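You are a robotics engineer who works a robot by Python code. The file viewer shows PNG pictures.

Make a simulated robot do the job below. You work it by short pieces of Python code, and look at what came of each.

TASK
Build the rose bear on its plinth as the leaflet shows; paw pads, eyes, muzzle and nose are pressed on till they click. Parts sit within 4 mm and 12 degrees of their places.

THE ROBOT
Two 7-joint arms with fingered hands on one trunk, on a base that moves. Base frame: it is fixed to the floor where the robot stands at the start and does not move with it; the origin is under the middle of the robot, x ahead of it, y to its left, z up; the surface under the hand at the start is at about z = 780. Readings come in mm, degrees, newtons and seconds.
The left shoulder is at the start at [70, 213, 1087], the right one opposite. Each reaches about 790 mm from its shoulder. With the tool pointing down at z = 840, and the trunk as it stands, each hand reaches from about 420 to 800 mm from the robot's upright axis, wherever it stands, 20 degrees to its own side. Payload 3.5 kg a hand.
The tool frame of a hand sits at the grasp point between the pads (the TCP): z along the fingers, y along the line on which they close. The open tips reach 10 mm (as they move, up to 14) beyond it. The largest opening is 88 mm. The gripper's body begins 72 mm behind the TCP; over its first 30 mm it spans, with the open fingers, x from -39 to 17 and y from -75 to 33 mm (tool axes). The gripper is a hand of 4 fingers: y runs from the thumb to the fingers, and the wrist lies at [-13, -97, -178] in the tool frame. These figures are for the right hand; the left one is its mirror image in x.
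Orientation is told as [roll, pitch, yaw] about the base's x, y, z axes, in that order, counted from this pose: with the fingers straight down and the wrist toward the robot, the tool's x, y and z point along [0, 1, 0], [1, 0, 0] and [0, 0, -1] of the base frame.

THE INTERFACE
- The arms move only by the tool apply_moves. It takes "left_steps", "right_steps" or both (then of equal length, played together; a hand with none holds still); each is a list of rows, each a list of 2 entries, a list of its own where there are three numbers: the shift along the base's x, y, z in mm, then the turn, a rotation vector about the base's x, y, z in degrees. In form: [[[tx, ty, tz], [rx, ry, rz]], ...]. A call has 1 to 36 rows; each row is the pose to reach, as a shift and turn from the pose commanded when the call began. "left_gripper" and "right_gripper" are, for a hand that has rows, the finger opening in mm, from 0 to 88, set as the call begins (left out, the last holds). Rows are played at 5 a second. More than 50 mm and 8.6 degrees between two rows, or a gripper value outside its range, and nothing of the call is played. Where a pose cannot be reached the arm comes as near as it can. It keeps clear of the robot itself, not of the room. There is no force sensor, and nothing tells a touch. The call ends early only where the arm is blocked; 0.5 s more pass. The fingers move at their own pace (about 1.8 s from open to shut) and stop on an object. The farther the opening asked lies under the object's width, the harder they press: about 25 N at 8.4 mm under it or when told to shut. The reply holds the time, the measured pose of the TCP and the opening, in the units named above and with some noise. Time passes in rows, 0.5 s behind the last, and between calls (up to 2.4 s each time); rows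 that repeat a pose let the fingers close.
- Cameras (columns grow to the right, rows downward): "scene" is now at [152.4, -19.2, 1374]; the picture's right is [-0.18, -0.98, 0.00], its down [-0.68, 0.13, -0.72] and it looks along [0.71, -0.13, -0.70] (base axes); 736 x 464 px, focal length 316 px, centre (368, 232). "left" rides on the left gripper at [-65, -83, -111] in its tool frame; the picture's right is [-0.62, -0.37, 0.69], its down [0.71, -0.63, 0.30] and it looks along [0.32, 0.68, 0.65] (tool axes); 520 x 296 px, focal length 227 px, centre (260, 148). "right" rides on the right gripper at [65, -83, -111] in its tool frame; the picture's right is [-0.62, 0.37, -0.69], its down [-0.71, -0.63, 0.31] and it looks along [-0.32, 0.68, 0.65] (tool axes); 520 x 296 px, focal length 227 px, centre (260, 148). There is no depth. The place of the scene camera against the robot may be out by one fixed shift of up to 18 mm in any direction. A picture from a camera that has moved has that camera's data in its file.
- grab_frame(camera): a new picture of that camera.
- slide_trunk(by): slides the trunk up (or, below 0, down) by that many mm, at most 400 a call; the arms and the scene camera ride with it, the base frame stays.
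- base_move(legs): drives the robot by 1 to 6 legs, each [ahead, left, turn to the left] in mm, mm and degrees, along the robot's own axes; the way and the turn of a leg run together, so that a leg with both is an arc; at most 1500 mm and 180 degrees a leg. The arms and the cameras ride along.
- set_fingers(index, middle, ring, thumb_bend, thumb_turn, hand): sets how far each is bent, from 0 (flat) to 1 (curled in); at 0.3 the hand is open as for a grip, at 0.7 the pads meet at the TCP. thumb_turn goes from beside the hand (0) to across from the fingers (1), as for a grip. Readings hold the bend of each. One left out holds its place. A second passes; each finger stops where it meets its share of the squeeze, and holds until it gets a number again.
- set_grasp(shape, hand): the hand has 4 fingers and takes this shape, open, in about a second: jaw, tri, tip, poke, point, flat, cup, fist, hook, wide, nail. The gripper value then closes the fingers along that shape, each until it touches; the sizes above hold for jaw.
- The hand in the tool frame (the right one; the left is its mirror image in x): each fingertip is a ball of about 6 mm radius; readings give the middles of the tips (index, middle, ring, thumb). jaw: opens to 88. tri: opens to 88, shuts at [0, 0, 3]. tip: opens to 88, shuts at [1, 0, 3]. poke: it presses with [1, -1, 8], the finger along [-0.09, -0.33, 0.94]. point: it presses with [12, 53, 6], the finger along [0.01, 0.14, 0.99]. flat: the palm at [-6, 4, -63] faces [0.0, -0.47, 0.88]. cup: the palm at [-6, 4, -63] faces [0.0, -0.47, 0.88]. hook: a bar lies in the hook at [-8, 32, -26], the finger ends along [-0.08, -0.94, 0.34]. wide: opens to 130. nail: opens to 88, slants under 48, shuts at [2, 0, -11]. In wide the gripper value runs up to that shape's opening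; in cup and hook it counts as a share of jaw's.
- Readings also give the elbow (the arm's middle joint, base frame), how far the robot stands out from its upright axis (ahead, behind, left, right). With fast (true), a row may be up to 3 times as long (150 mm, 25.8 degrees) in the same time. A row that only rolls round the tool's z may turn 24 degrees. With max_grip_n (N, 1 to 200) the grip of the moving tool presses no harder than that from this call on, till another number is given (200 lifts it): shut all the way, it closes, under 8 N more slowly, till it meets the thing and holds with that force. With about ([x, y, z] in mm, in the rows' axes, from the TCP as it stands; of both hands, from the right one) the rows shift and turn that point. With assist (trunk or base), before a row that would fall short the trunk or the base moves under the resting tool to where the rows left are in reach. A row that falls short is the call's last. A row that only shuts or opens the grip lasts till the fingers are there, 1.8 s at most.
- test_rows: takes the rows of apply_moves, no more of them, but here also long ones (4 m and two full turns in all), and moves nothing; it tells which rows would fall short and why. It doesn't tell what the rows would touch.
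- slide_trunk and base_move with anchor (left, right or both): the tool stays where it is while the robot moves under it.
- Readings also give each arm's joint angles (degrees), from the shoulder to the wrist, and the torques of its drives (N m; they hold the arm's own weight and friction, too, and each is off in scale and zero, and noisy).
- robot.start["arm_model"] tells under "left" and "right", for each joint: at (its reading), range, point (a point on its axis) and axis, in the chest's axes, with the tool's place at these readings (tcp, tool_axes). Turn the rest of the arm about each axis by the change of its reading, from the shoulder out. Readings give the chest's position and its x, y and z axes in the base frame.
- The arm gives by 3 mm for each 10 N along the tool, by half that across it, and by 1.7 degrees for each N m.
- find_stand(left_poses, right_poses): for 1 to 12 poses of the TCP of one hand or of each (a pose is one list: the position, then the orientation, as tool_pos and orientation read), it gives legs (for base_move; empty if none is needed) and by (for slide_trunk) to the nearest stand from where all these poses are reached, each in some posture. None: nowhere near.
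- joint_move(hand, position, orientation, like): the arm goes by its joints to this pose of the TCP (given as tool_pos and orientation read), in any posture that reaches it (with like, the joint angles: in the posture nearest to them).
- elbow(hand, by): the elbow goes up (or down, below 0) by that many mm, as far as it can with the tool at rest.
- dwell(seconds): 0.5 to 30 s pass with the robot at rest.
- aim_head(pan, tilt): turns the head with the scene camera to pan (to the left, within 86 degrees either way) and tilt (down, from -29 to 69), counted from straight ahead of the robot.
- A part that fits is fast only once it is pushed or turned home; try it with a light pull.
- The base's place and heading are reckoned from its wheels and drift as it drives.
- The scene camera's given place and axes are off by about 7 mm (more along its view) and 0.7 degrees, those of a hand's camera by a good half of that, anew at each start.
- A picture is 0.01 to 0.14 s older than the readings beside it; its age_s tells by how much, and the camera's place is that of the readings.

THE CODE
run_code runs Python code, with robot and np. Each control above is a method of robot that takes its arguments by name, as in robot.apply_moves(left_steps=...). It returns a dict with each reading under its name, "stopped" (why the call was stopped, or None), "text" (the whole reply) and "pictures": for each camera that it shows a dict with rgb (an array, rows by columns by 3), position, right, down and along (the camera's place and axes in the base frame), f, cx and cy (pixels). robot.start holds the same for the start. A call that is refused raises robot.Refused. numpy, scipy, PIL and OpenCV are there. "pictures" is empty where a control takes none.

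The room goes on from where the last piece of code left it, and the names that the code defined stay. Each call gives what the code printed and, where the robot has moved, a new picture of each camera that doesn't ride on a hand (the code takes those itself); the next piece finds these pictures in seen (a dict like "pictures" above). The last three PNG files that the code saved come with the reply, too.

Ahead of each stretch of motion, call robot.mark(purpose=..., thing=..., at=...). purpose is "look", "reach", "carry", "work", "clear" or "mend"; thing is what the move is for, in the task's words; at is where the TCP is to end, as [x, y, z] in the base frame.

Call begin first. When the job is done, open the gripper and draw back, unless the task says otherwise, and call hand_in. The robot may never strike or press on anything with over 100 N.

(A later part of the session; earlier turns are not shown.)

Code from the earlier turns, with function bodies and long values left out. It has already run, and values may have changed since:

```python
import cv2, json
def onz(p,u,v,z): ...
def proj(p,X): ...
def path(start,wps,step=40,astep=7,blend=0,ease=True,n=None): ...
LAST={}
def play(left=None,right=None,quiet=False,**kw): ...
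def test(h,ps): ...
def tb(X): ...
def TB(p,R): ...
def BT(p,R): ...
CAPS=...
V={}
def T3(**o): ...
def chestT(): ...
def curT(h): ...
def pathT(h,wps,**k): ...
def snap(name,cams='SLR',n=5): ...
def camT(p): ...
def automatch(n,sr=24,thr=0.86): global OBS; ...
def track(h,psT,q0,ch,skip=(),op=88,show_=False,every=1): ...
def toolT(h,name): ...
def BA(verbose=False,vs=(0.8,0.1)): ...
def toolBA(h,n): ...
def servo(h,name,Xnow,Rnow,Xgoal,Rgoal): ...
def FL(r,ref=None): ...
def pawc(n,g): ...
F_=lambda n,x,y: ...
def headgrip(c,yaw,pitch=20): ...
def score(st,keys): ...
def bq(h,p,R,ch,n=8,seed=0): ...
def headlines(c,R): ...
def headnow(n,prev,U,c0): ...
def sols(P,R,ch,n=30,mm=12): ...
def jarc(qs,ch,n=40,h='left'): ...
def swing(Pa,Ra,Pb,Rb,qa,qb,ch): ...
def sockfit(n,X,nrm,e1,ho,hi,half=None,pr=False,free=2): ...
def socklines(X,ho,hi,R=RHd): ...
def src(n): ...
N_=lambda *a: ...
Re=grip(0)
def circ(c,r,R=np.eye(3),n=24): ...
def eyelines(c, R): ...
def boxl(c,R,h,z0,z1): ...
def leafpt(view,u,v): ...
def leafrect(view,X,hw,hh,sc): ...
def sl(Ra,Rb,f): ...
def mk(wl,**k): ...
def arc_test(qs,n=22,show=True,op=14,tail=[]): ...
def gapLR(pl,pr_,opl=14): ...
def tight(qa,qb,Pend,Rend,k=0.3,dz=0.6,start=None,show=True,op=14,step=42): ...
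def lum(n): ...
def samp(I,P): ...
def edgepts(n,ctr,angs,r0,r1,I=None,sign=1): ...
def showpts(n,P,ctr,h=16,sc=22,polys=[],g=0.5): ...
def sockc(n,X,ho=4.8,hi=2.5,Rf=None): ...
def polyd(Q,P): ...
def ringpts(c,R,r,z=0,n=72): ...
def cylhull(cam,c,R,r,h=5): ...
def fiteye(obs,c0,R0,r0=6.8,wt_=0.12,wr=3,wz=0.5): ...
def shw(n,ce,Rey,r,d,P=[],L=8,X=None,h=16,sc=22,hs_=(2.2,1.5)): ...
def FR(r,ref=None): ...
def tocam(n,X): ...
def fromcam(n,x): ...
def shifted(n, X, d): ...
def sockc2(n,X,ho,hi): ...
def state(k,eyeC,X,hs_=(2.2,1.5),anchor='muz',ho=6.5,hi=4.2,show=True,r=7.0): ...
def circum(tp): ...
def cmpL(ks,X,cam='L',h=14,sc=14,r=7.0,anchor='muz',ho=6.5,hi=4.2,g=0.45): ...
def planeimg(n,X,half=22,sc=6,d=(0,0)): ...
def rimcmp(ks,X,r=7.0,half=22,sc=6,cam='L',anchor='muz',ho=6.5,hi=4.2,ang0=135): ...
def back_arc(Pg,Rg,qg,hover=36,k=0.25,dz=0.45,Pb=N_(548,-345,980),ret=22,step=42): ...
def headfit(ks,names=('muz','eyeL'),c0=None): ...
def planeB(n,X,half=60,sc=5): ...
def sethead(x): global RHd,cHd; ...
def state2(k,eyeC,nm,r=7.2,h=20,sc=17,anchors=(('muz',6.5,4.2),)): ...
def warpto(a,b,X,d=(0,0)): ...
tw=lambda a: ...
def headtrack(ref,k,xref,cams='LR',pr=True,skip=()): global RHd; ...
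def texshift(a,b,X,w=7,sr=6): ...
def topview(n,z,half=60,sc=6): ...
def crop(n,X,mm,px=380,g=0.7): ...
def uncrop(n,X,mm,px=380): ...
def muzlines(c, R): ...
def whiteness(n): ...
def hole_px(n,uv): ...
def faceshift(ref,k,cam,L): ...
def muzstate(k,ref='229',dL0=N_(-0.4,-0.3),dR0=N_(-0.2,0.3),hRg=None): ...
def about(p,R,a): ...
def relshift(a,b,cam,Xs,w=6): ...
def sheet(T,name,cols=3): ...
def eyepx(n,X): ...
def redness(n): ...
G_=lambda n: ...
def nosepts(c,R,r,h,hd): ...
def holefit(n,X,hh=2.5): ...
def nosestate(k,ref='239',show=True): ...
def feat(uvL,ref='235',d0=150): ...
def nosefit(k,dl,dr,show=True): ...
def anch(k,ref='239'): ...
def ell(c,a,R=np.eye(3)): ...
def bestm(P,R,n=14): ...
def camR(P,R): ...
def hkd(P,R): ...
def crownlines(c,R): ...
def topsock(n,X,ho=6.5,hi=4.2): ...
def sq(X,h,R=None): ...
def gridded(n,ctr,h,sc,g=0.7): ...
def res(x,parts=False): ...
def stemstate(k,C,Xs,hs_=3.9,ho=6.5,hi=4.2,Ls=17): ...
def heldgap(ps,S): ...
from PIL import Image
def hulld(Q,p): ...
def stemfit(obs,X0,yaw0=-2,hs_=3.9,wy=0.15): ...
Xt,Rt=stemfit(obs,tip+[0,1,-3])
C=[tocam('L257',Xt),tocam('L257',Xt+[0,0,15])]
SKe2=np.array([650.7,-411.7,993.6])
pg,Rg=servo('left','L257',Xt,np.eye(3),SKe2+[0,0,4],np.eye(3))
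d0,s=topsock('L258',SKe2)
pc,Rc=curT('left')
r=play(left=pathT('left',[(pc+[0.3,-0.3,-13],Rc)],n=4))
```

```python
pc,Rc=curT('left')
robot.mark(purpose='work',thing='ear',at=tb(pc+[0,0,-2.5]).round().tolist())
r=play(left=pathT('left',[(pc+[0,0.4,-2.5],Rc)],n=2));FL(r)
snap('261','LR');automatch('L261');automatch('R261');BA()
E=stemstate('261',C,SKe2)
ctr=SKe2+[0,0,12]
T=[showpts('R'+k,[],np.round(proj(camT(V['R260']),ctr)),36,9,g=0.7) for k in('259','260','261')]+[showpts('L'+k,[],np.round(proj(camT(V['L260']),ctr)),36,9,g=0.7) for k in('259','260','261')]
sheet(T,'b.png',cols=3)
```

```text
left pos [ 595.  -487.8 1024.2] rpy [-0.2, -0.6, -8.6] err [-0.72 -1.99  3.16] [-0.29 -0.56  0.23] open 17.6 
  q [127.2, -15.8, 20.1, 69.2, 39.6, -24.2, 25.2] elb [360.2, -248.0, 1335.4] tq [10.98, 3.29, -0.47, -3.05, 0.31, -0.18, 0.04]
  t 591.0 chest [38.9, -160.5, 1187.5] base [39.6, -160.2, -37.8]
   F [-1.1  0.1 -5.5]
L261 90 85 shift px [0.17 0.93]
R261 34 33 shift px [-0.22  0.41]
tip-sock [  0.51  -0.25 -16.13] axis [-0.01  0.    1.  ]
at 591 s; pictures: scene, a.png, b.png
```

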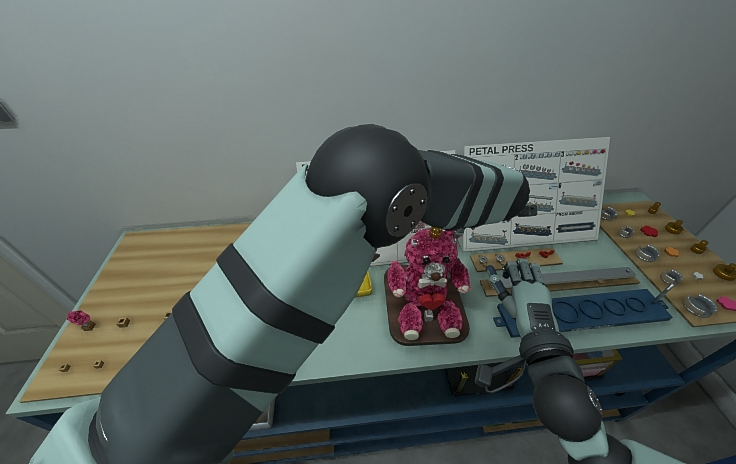

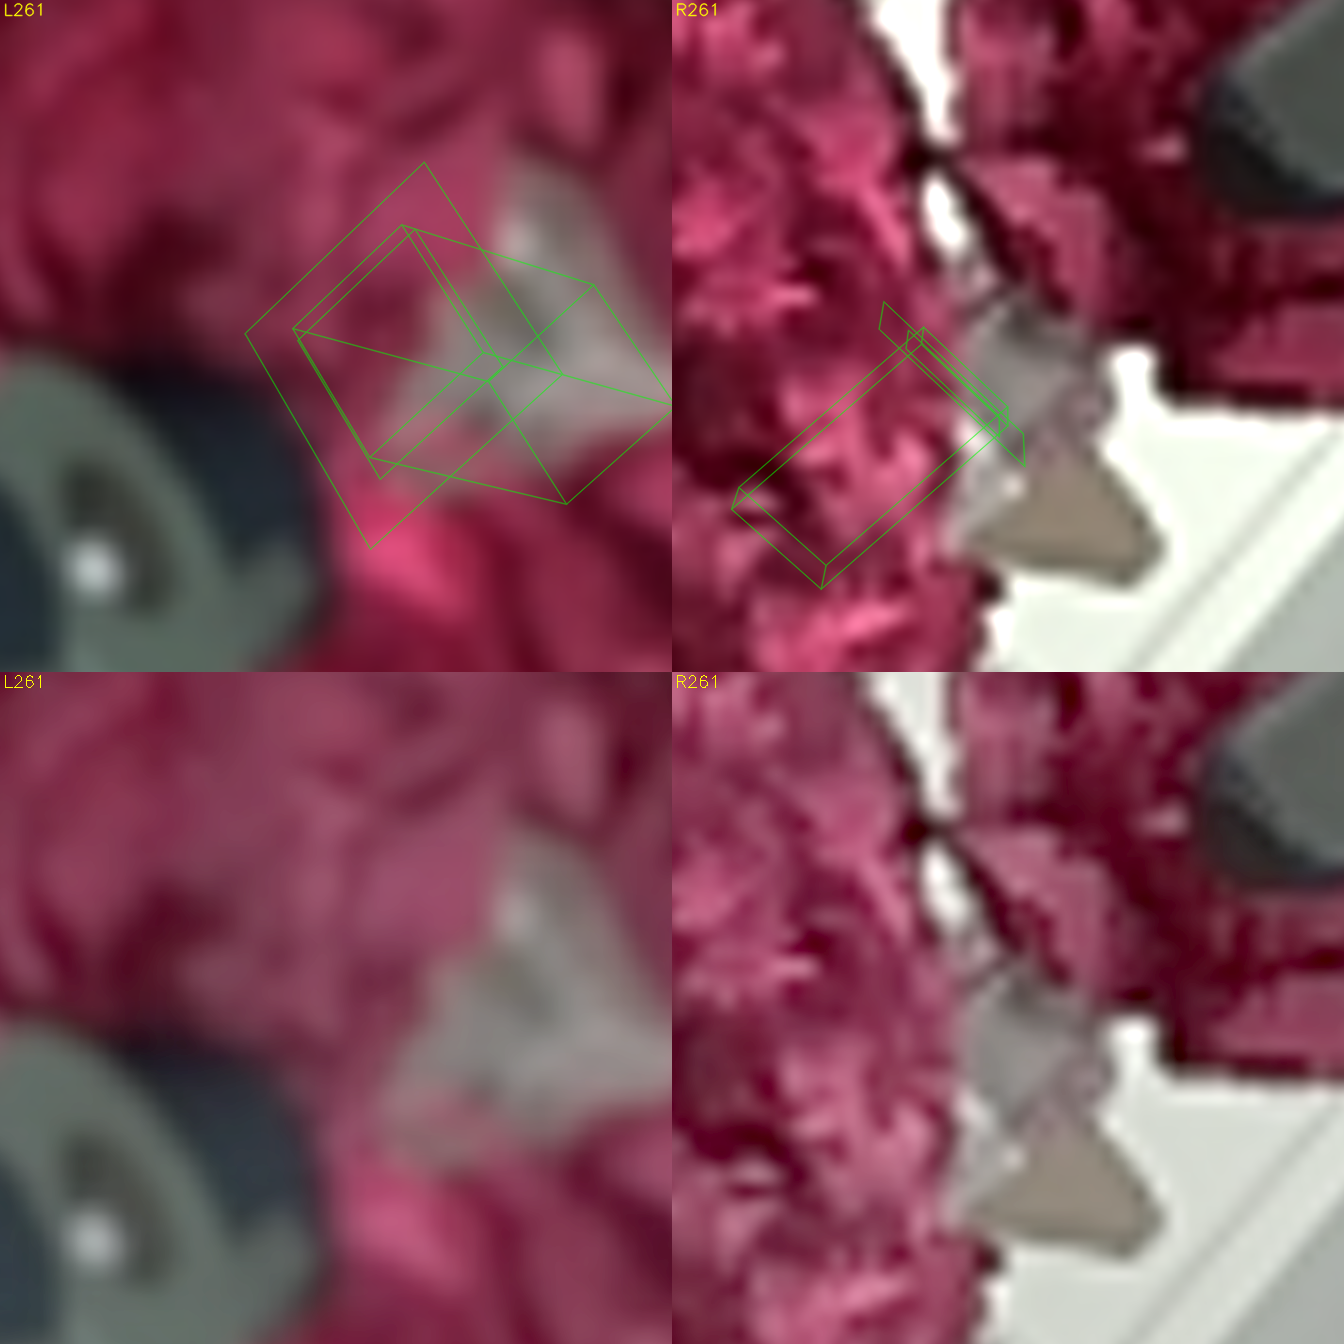

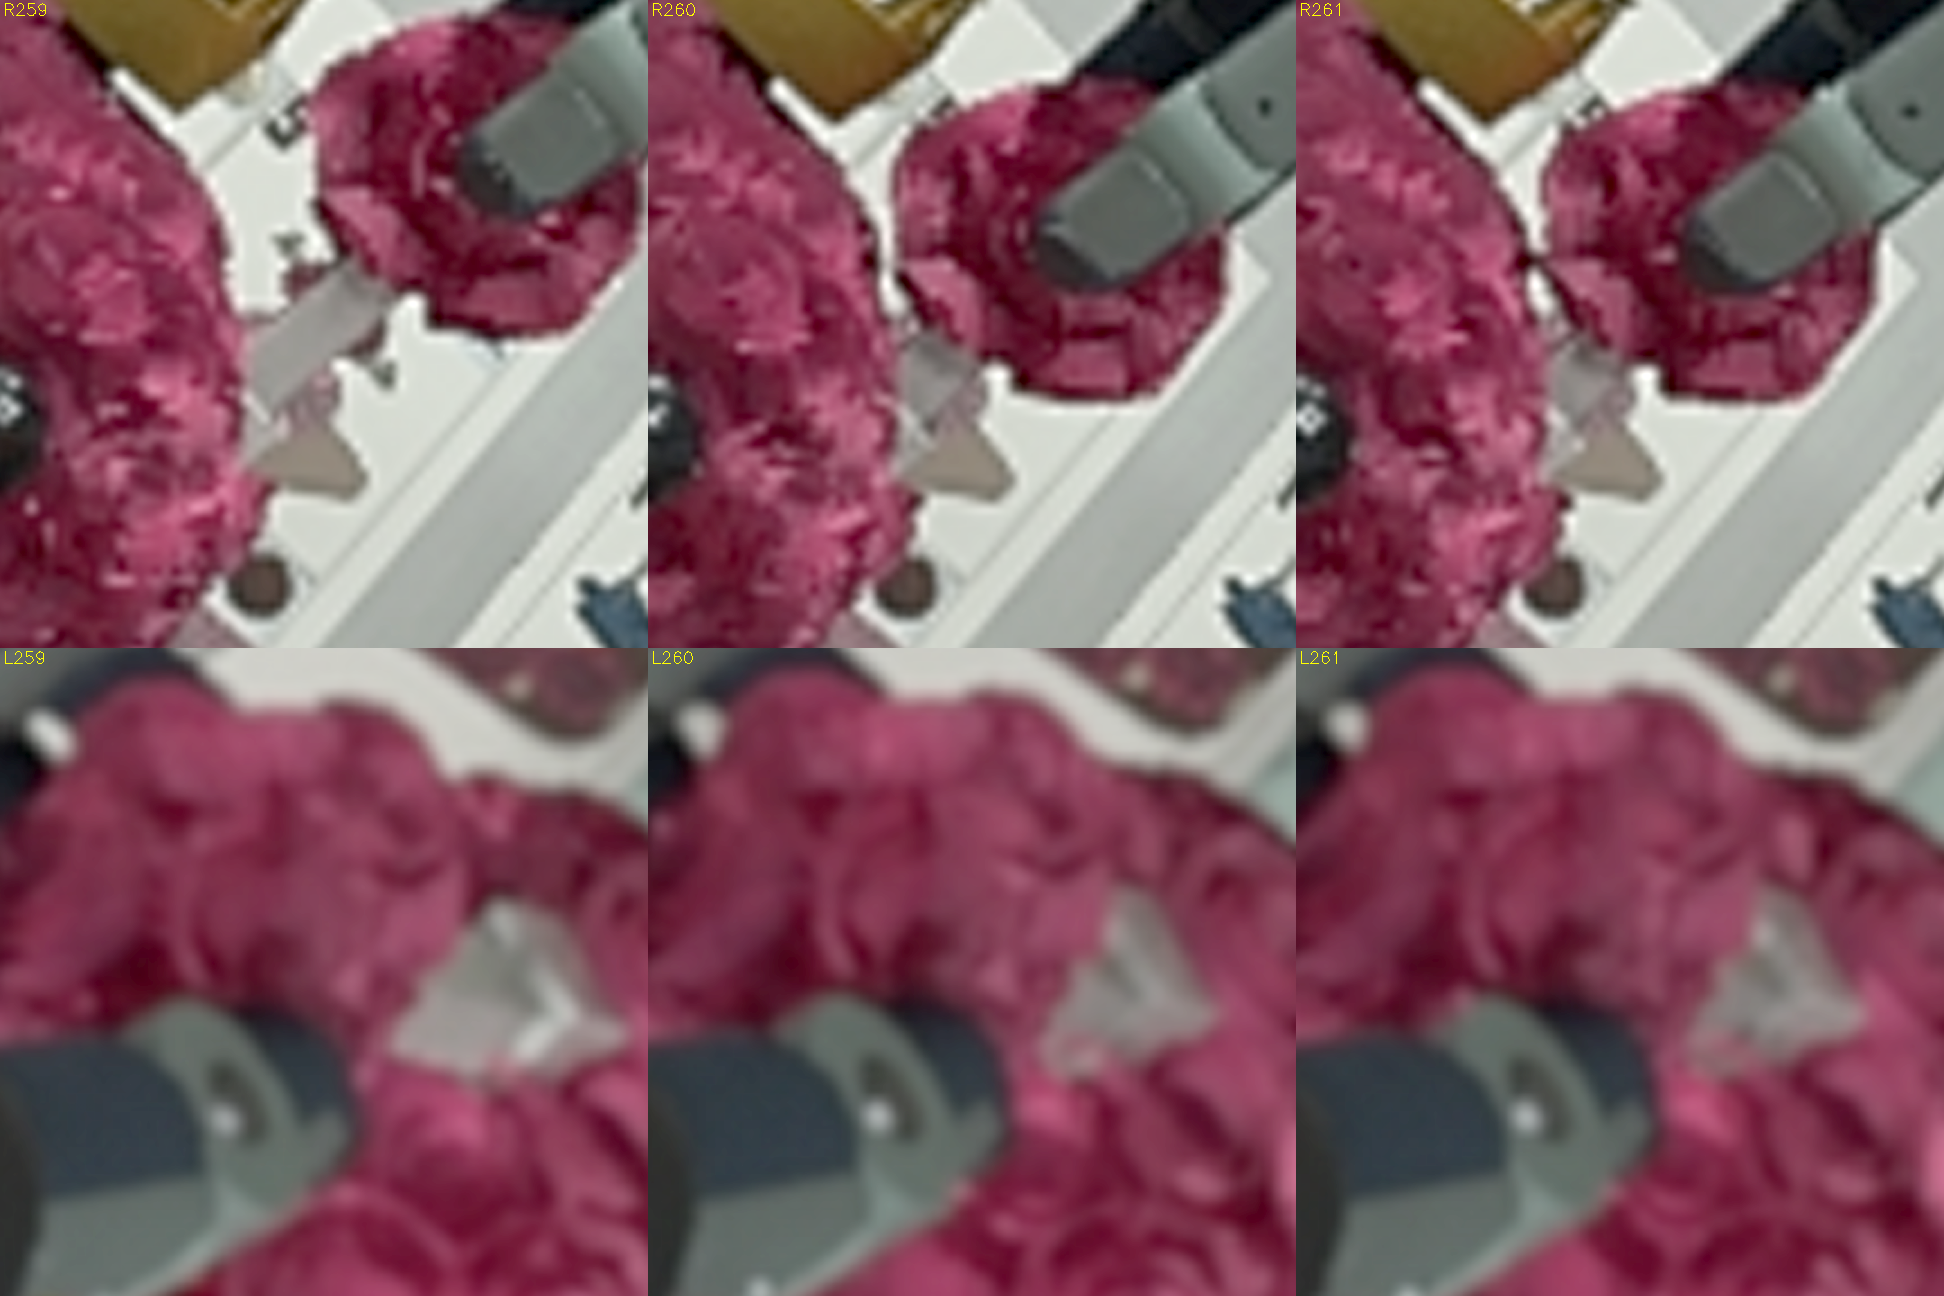

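```python
pc,Rc=curT('left');print(pc)
Ph=np.array([648.0,441.5,883.])
w=[(pc+[0,0,45],Rc),((668,-350,1095),Rc),((675,-100,1050),Re),((660,300,935),Re),(Ph+[0,-8,12],Re),(Ph,Re)]
ps0=[TB(pc+[0,0,z],Rc) for z in(2.2,2.8,4)]
ps1=[TB(*q) for q in path((pc+[0,0,4],Rc),[(np.array(p,float),R) for p,R in w],step=44,blend=0.8)]
ps=ps0+ps1
print(len(ps));print(test('left',ps))
psT=[BT(*p) for p in ps]
CAPS['earR']=(np.array([650.7,-412,1022.]),np.array([650.7,-412,1023.]),13)
print(track('left',psT,LAST['left_joint angles'],chestT(),op=46,show_=True,every=1))
```

```text
[ 651.48 -411.79 1021.04]
26
every row is in reach
left fingertips at the last pose, as now bent (base frame): [[706.0, 352.0, 880.0], [707.0, 367.0, 880.0], [692.0, 382.0, 938.0], [678.0, 363.0, 881.0]]
0 [ 651. -412. 1023.] [124. -12.  28.  66.  49. -21.  17.] 0.0 [('head', 7), ('earR', 7)] [('crownOn', 142)] 127
1 [ 651. -412. 1024.] [120.  -8.  38.  63.  58. -15.   9.] 0.0 [('earR', 7), ('head', 8)] [('crownOn', 142)] 138
2 [ 651. -412. 1025.] [121.  -8.  38.  63.  58. -15.   9.] 0.0 [('earR', 7), ('head', 9)] [('crownOn', 143)] 138
3 [ 653. -406. 1045.] [123.  -7.  39.  64.  59. -16.   8.] 0.0 [('earR', 14), ('crownOn', 18)] [('crownOn', 159)] 138
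4 [ 658. -385. 1073.] [129.  -4.  36.  69.  56. -19.   9.] 0.0 [('crownOn', 32), ('earR', 39)] [('crownOn', 182)] 128
5 [ 665. -349. 1086.] [133.   2.  36.  76.  56. -17.   8.] 0.0 [('crownOn', 46), ('head', 65)] [('crownOn', 195)] 132
6 [ 669. -309. 1086.] [138.   7.  32.  86.  52. -14.  10.] 0.0 [('crownOn', 68), ('head', 78)] [('crownOn', 203)] 135
7 [ 670. -266. 1080.] [141.  13.  30.  94.  51. -10.  10.] 0.0 [('head', 97), ('crownOn', 99)] [('crownOn', 213)] 148
8 [ 672. -224. 1072.] [144.  19.  28. 101.  50.  -6.   8.] 0.0 [('head', 123), ('crownOn', 136)] [('crownOn', 227)] 162
9 [ 673. -181. 1065.] [146.  28.  27. 106.  53.  -1.   4.] 0.0 [('head', 154), ('crownOn', 175)] [('crownOn', 247)] 186
10 [ 674. -139. 1057.] [148.  37.  26. 110.  55.   3.  -1.] 0.0 [('head', 188), ('leaflet', 195)] [('crownOn', 271)] 212
11 [ 674.  -97. 1048.] [151.  46.  25. 113.  58.   7.  -7.] 0.0 [('leaflet', 191), ('head', 225)] [('head', 296)] 233
12 [ 673.  -55. 1037.] [152.  60.  29. 115.  66.  13. -16.] 0.0 [('leaflet', 188), ('tray', 220)] [('head', 321)] 251
13 [ 672.  -14. 1025.] [157.  71.  28. 115.  71.  17. -25.] 0.0 [('leaflet', 194), ('tray', 222)] [('head', 348)] 260
14 [ 670.   28. 1013.] [159.  86.  34. 114.  79.  22. -36.] 0.0 [('leaflet', 208), ('table', 216)] [('front', 340)] 267
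15 [ 669.   69. 1001.] [133.  96.  64. 112.  81.  24. -47.] 0.0 [('crown', 195), ('table', 204)] [('front', 328)] 265
16 [667. 111. 989.] [124. 102.  73. 109.  77.  23. -57.] 0.0 [('crown', 174), ('table', 192)] [('muz', 315)] 261
17 [666. 152. 978.] [114. 107.  80. 105.  71.  20. -67.] 0.0 [('crown', 159), ('table', 181)] [('muz', 302)] 256
18 [664. 193. 966.] [104. 110.  86. 100.  64.  15. -74.] 0.0 [('crown', 155), ('table', 169)] [('front', 292)] 252
19 [662. 235. 954.] [ 93. 112.  89.  94.  56.   9. -80.] 0.0 [('table', 157), ('crown', 161)] [('front', 280)] 250
20 [661. 276. 942.] [ 83. 113.  90.  87.  47.   1. -84.] 0.0 [('ear2', 142), ('table', 145)] [('ear1', 263)] 249
21 [658. 318. 930.] [ 72. 113.  90.  79.  38.  -8. -85.] 0.0 [('ear1', 115), ('ear2', 118)] [('ear1', 237)] 249
22 [655. 359. 917.] [ 62. 111.  88.  70.  27. -18. -83.] 0.0 [('ear1', 79), ('ear2', 99)] [('ear1', 214)] 252
23 [651. 399. 904.] [ 53. 106.  83.  58.  15. -28. -78.] 0.0 [('ear1', 50), ('ear2', 93)] [('ear1', 195)] 257
24 [649. 429. 890.] [ 49. 100.  73.  45.  -2. -37. -66.] 0.0 [('ear1', 32), ('table', 93)] [('ear1', 182)] 261
25 [648. 442. 883.] [ 69.  97.  54.  37.  -1. -41. -67.] 0.0 [('ear1', 25), ('table', 86)] [('ear1', 176)] 262
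(array([ 69.35,  96.84,  53.76,  36.59,  -1.07, -40.84, -67.49]), array([ -0.,   3.,   7., 142., 127.]))
at 591 s; pictures: scene
```

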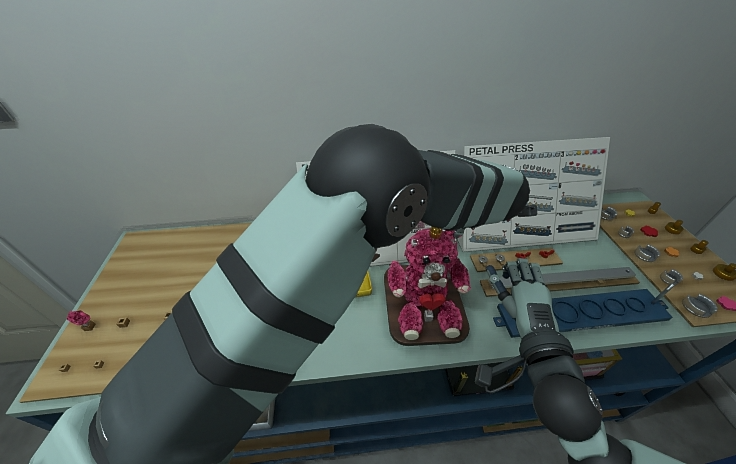

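```python
Pu=pc+[2,4,52]
robot.mark(purpose='clear',thing='ear',at=tb(Pu).round().tolist())
ps=[TB(pc+np.array(d),Rc) for d in([0,0,2.2],[0,0,2.8],[0,0,4],[0,0,12],[0.5,1,30],[2,4,52])]
r=play(left=ps,left_gripper=46)
snap('262','SLR');automatch('L262');automatch('R262');BA()
ctr=SKe2+[0,0,12]
T=[showpts('R'+k,[],np.round(proj(camT(V['R260']),ctr)),45,8,g=0.7) for k in('261','262')]+[showpts('L262',[],np.round(proj(camT(V['L262']),ctr)),45,8,g=0.7)]
sheet(T,'b.png',cols=3)
```

```text
left pos [ 598.7 -483.  1072.4] rpy [0.1, -0.3, -8.6] err [ 0.51 -0.92 -0.64] [ 0.05 -0.31  0.23] open 45.0 
  q [132.6, -15.1, 20.1, 68.5, 40.0, -29.8, 22.4] elb [347.7, -238.1, 1358.3] tq [14.24, 3.58, -0.49, -5.16, 0.34, 0.44, 0.1]
  t 592.7 chest [40.4, -159.9, 1188.4] base [39.6, -160.2, -37.8]
L262 90 84 shift px [0.03 0.36]
R262 33 33 shift px [ 0.36 -0.69]
at 593 s; pictures: scene
```

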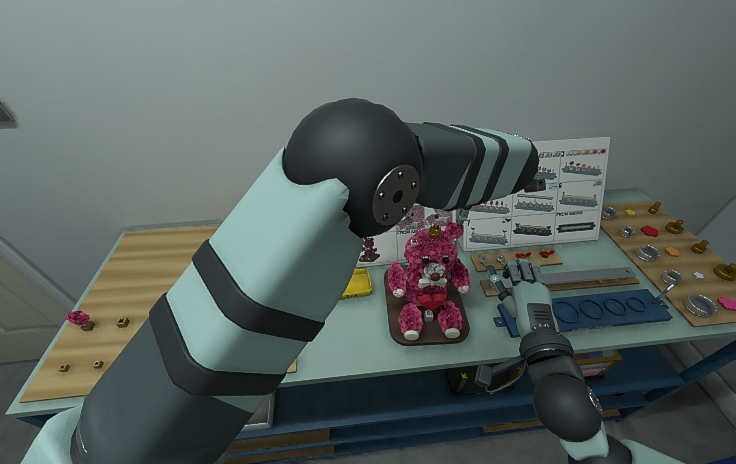

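```python
sheet(T,'a.png',cols=3)
```

```text
at 593 s; pictures: none, as the robot has not moved
```

```python
T=[showpts('R'+k,[],np.round(proj(camT(V['R260']),ctr)),45,7,g=0.7) for k in('261','262')]+[showpts('L262',[],np.round(proj(camT(V['L262']),ctr)),45,7,g=0.7)]
sheet(T,'a.png',cols=3)
```

```text
at 593 s; pictures: a.png
```

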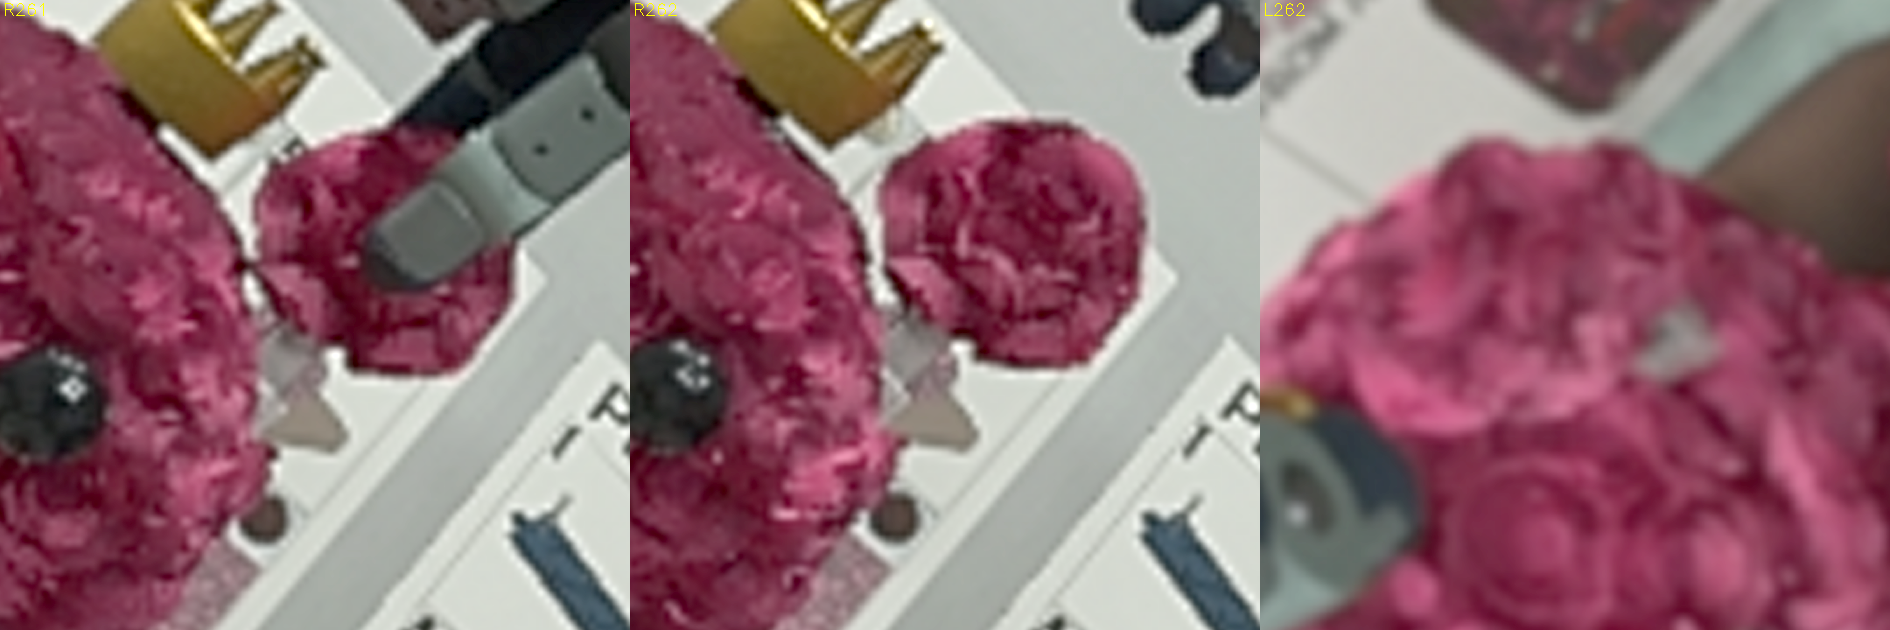

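```python
w=[((668,-345,1097),Rc),((675,-100,1050),Re),((660,300,935),Re),(Ph+[0,-8,12],Re),(Ph,Re)]
ps=pathT('left',w,step=44,blend=0.8)
t=test('left',ps);print(len(ps),t)
psT=[BT(*p) for p in ps]
print(track('left',psT,LAST['left_joint angles'],chestT(),op=46))
assert 'every row is in reach' in t
robot.mark(purpose='reach',thing='ear',at=tb(Ph+[0,0,-45]).round().tolist())
r=play(left=ps,left_gripper=46)
snap('263','SLR');
try: automatch('L263')
except Exception as e: print(e)
automatch('R263');BA()
ec=np.array([646,441,835.])
print([k for k in V if k[0]=='L'][-14:])
Image.fromarray(np.vstack([cv2.resize(V[k]['rgb'],None,fx=2,fy=2,interpolation=cv2.INTER_CUBIC) for k in('L263','R263')]).astype(np.uint8)).save('a.png')
```

```text
22 every row is in reach
left fingertips at the last pose, as now bent (base frame): [[722.0, 351.0, 880.0], [723.0, 365.0, 880.0], [690.0, 383.0, 930.0], [664.0, 365.0, 881.0]]
(array([ 67.99,  97.31,  55.29,  37.64,  -0.94, -40.27, -67.75]), array([ -0.,   3.,  25., 176., 111.]))
left pos [695.3 363.5 882.2] rpy [0.0, 0.0, -6.9] err [ 1.5   1.68 -0.8 ] [ 0.    0.   -0.07] open 45.0 
  q [157.5, 93.3, -63.8, 20.7, -37.8, -39.7, -29.6] elb [398.3, 200.9, 1146.6] tq [0.24, -18.3, 0.38, -5.04, -0.37, 0.45, 0.11]
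  t 598.1 chest [39.5, -156.1, 1189.4] base [39.6, -160.3, -37.8]
L263 few 0
R263 36 30 shift px [ 0.29 -0.93]
['L250', 'L251', 'L252', 'L253', 'L254', 'L255', 'L256', 'L257', 'L258', 'L259', 'L260', 'L261', 'L262', 'L263']
at 598 s; pictures: scene, a.png
```

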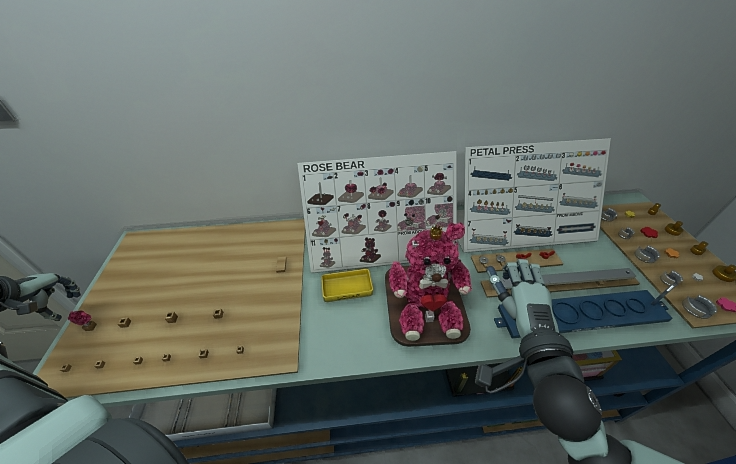

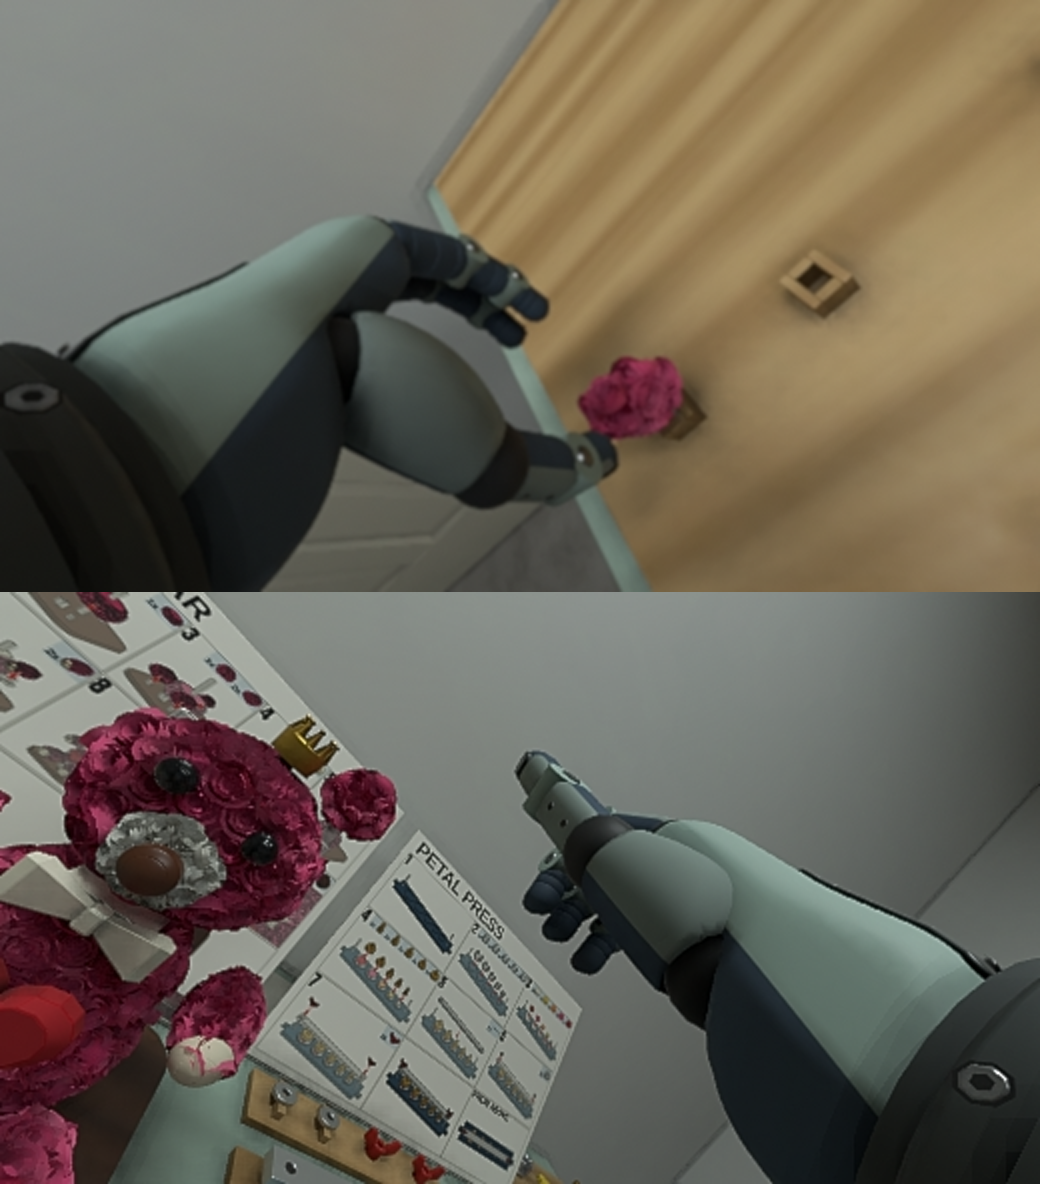

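```python
for k in('L254','L255','L256','L263'): print(k,toolBA('left',k)[0].round(1),toolT('left',k)[0].round(1) if True else '')
T=[showpts(k,[],np.array([320,200]),40,11,g=0.7) for k in('L255','L263')]
sheet(T,'a.png',cols=2)
def earc(k):
    I=V[k]['rgb'].astype(float);m=(I[...,0]>1.6*I[...,1])&(I[...,2]>0.9*I[...,1])&(I[...,0]>50)
    m[:150]=0;m[:,:270]=0;m[:,370:]=0
    ys,xs=np.nonzero(m);return np.array([xs.mean()+0.5,ys.mean()+0.5]),len(xs)
for k in('L255','L263'):
    c_,n_=earc(k);print(k,c_,n_,onz(camT(V[k]),*c_,835) )
```

```text
L254 [647.9 360.9 837.5] [647.9 360.9 837.5]
L255 [647.1 361.4 837.9] [647.1 361.4 837.9]
L256 [648.8 362.4 873.1] [648.8 362.4 873.1]
L263 [649.4 442.2 882.8] [649.4 442.2 882.8]
L255 [288.62 182.19] 1336 [644.83 352.8  835.  ]
L263 [316.82 199.23] 1619 [647.08 441.06 835.  ]
at 598 s; pictures: a.png
```

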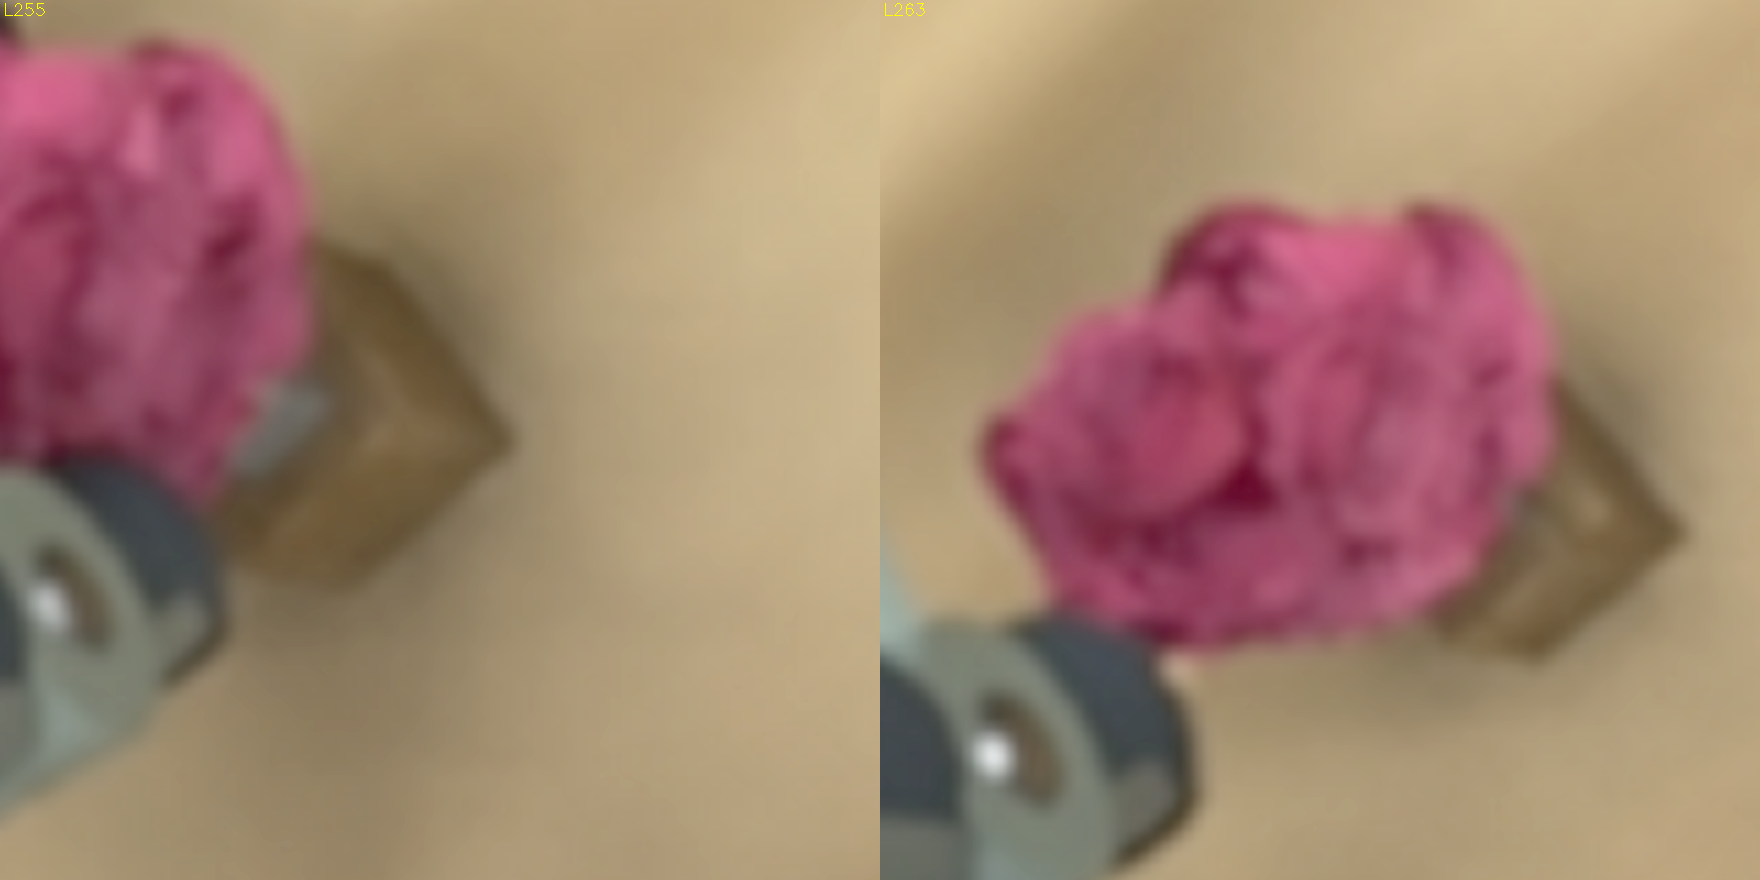

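```python
T=[showpts('L263',[],np.array([410,142]),25,17,g=0.7),showpts('L256',[],np.array([330,205]),25,17,g=0.7)]
sheet(T,'a.png',cols=2)
for z in(782,786,790):
    a=onz(camT(V['L255']),326.8,200,z);b=onz(camT(V['L263']),353.5,208.6,z);c_=onz(camT(V['L263']),429.3,142.7,z);print(z,a.round(1),b.round(1),c_.round(1),(b-a).round(1),(b-c_).round(1))
print(T3(L255=(326.8,200),L263=(429.3,142.7)))
for k in('L252','L253'): print(k,toolBA('left',k)[0].round(1))
c_,n_=earc('L253');print(c_,n_,onz(camT(V['L253']),*c_,835))
```

```text
782 [642.8 356.4 782. ] [642.  436.3 782. ] [643.9 352.6 782. ] [-0.8 79.9  0. ] [-1.9 83.7  0. ]
786 [640.9 355.1 786. ] [640.6 435.2 786. ] [642.4 353.1 786. ] [-0.3 80.2  0. ] [-1.8 82.1  0. ]
790 [639.1 353.7 790. ] [639.2 434.2 790. ] [641.  353.6 790. ] [ 0.1 80.5  0. ] [-1.8 80.6  0. ]
(array([640.25, 353.79, 789.56]), [[-0.6, -1.0], [0.8, 0.9]])
L252 [ 651.2 -371.1 1027.2]
L253 [ 650.3 -371.6 1016.9]
[322.05 213.31] 8896 [ 707.45 -323.03  835.  ]
at 598 s; pictures: a.png
```

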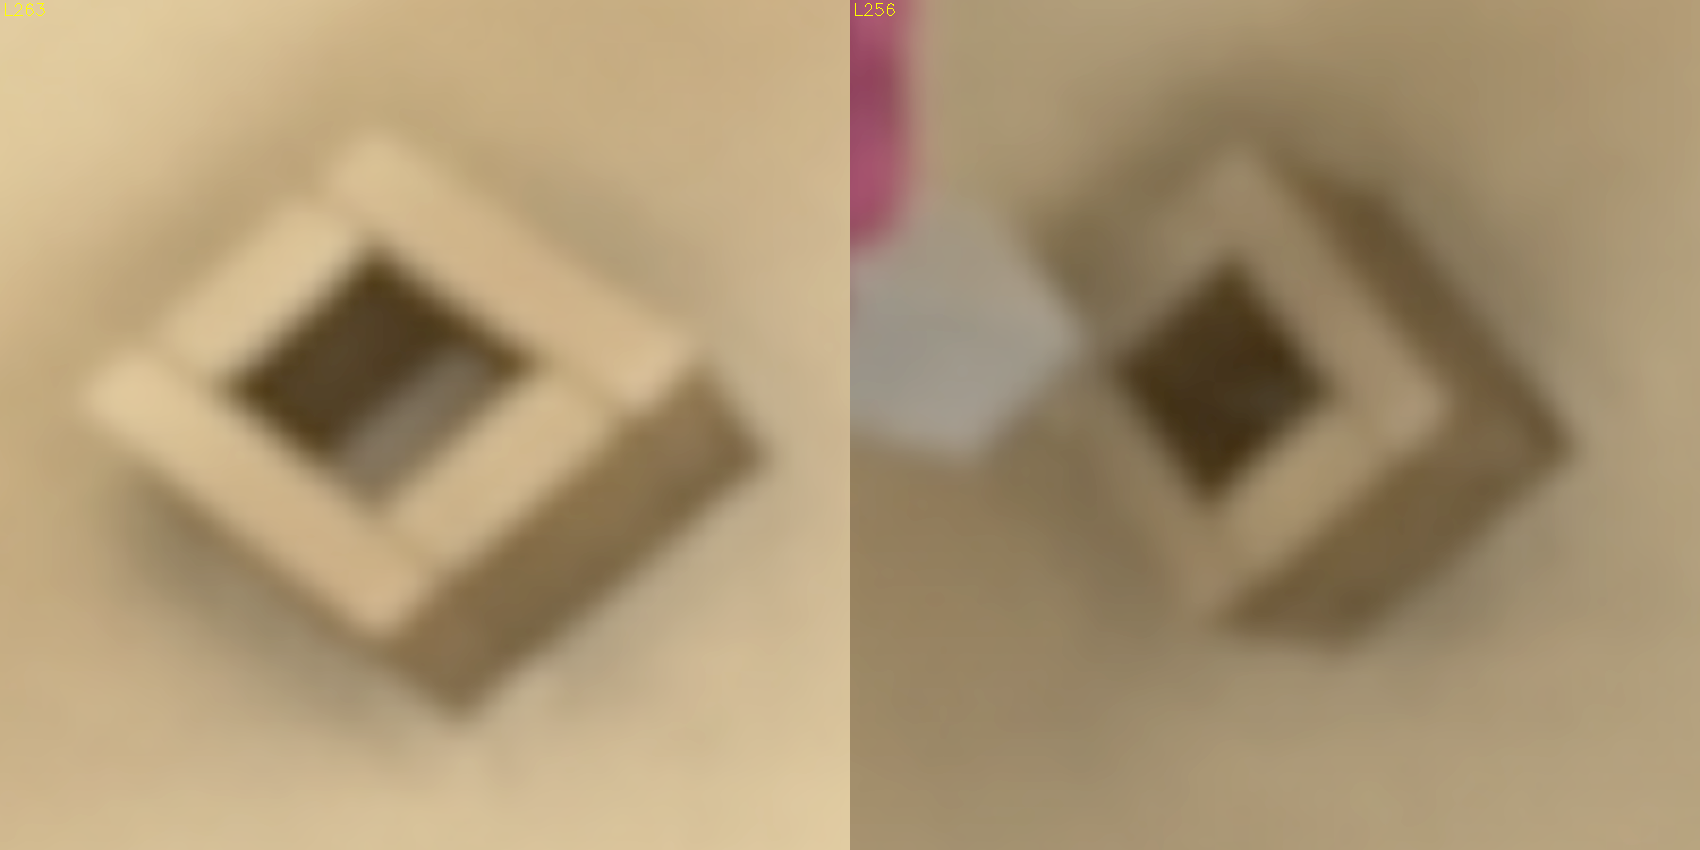

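```python
Pg2=np.array([647.6,442.2,838.])
ps=pathT('left',[(Pg2,Re)],n=4)
t=test('left',ps);print(t[:60])
assert 'every row is in reach' in t
r=play(left=ps)
tqL0=np.array(r['left_joint torques'])
snap('264','L')
T=[showpts(k,[],np.array([290,180]),55,8,g=0.7) for k in('L254','L264')]
sheet(T,'a.png',cols=2)
print(toolBA('left','L264')[0])
```

```text
every row is in reach
left fingertips at the last pose, as n
left pos [695.6 365.6 837.1] rpy [0.0, 0.0, -6.9] err [ 2.1   3.03 -0.9 ] [ 0.    0.   -0.06] open 45.0 
  q [163.3, 98.5, -45.2, 21.0, -9.4, -44.9, -61.7] elb [402.5, 194.9, 1119.6] tq [0.94, -18.74, 0.93, -4.28, -0.74, 0.27, 0.14]
  t 599.5 chest [38.2, -157.1, 1187.7] base [39.6, -160.2, -37.8]
[648.97 443.03 837.04]
at 600 s; pictures: scene, a.png
```

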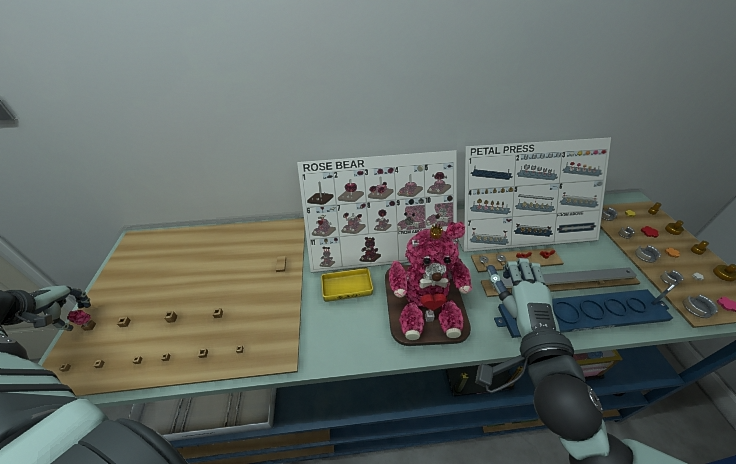

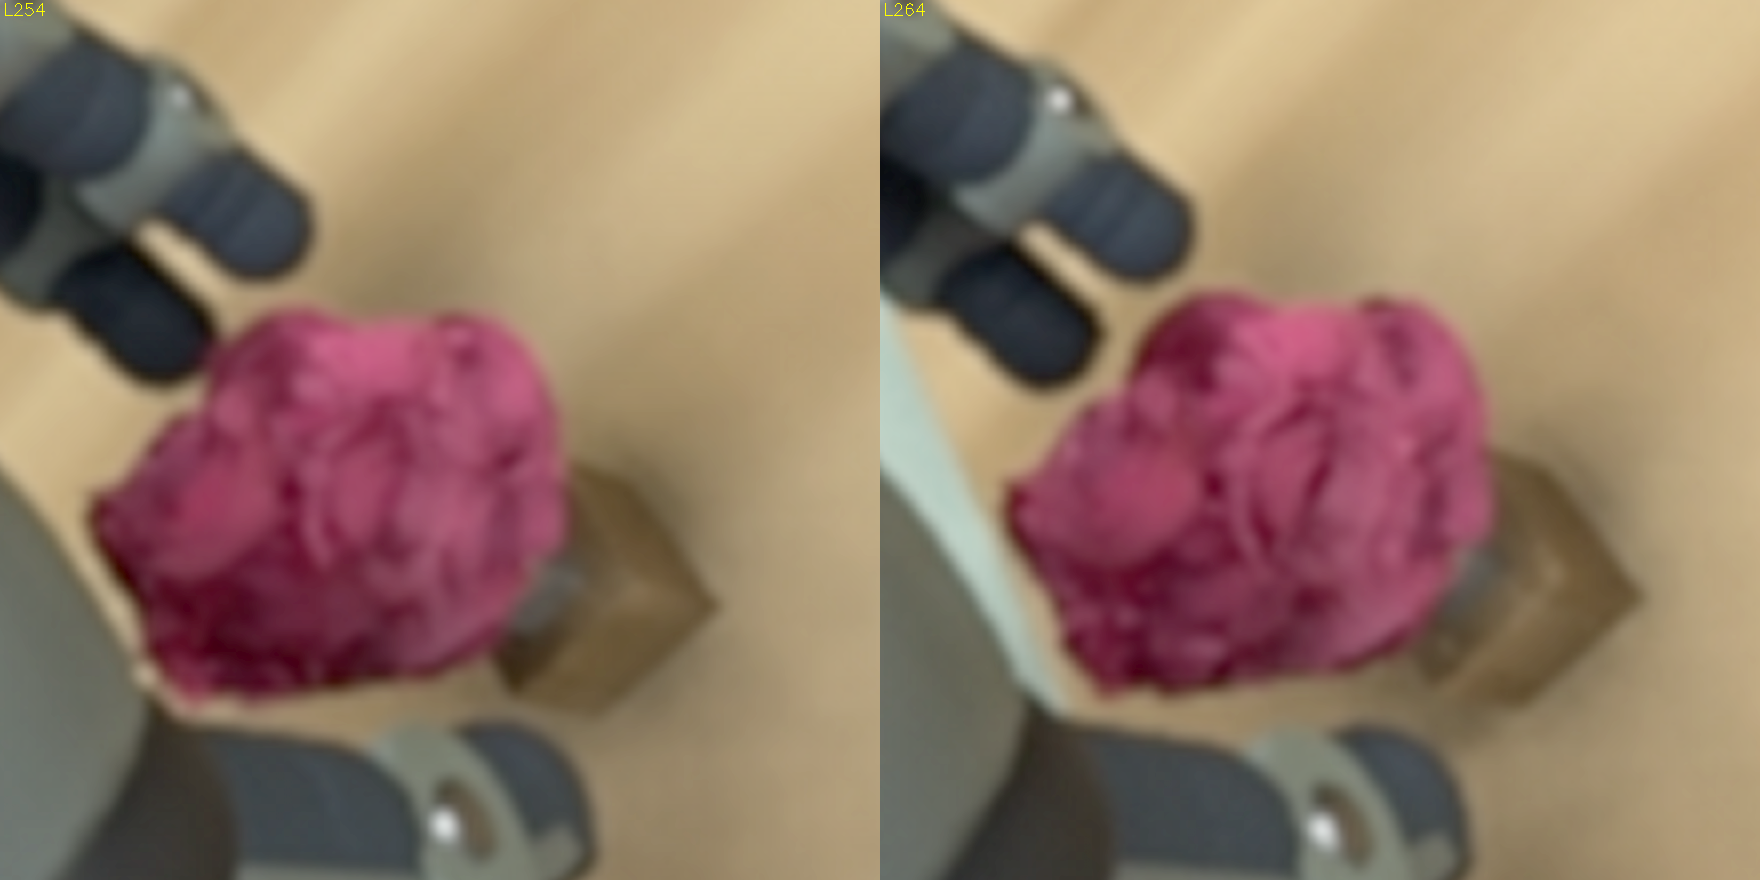

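```python
def relc(k,uv,z):
    X=onz(camT(V[k]),*uv,z);p,R=toolBA('left',k);return (X-p).round(2)
print('254',relc('L254',(324.75,200.75),790));print('255',relc('L255',(326.8,200),790));print('264',relc('L264',(330.25,199.6),790));print('263',relc('L263',(353.5,208.6),790))
def earc2(k):
    I=V[k]['rgb'].astype(float);m=(I[...,0]>1.6*I[...,1])&(I[...,2]>0.9*I[...,1])&(I[...,0]>40)
    m[:140]=0;m[:,:235]=0;m[:,370:]=0
    ys,xs=np.nonzero(m);return np.array([xs.mean()+0.5,ys.mean()+0.5])
for k in('L254','L264','L263'): print(k,earc2(k).round(1),relc(k,earc2(k),835))
```

```text
254 [ -7.63  -6.12 -47.51]
255 [ -8.05  -7.66 -47.88]
264 [-10.13 -10.32 -47.04]
263 [-10.16  -8.05 -92.76]
L254 [278.3 187.4] [ 0.33 -0.12 -2.51]
L264 [283.2 186.6] [-2.3  -3.84 -2.04]
L263 [316.8 199.3] [ -2.31  -1.16 -47.76]
at 600 s; pictures: none, as the robot has not moved
```

```python
pc,Rc=curT('left');Pg2=pc+[-2.2,-3.5,0.3]
ps=[TB(pc+(Pg2-pc)*f,Rc) for f in(0.7,1,1,1,1)]
ps=[(p+np.array([0,0,0.01*i]),R) for i,(p,R) in enumerate(ps)]
r=play(left=ps,left_gripper=0,max_grip_n=10);FL(r)
snap('265','L')
T=[showpts(k,[],np.array([290,180]),55,8,g=0.7) for k in('L255','L265')]
sheet(T,'a.png',cols=2)
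print(toolBA('left','L265')[0])
```

```text
left pos [692.  360.7 838.9] rpy [0.0, 0.1, -6.8] err [1.1  1.34 0.56] [0.01 0.1  0.04] open 18.7 
  q [153.4, 96.5, -43.6, 25.6, -18.8, -40.8, -52.1] elb [398.3, 200.6, 1131.5] tq [0.8, -16.19, 1.02, -4.85, -0.49, 0.2, 0.05]
  t 601.1 chest [38.3, -157.2, 1187.7] base [39.6, -160.2, -37.8]
   F [ 3.2  3.3 -6.1]
[645.84 440.12 838.87]
at 601 s; pictures: scene, a.png
```

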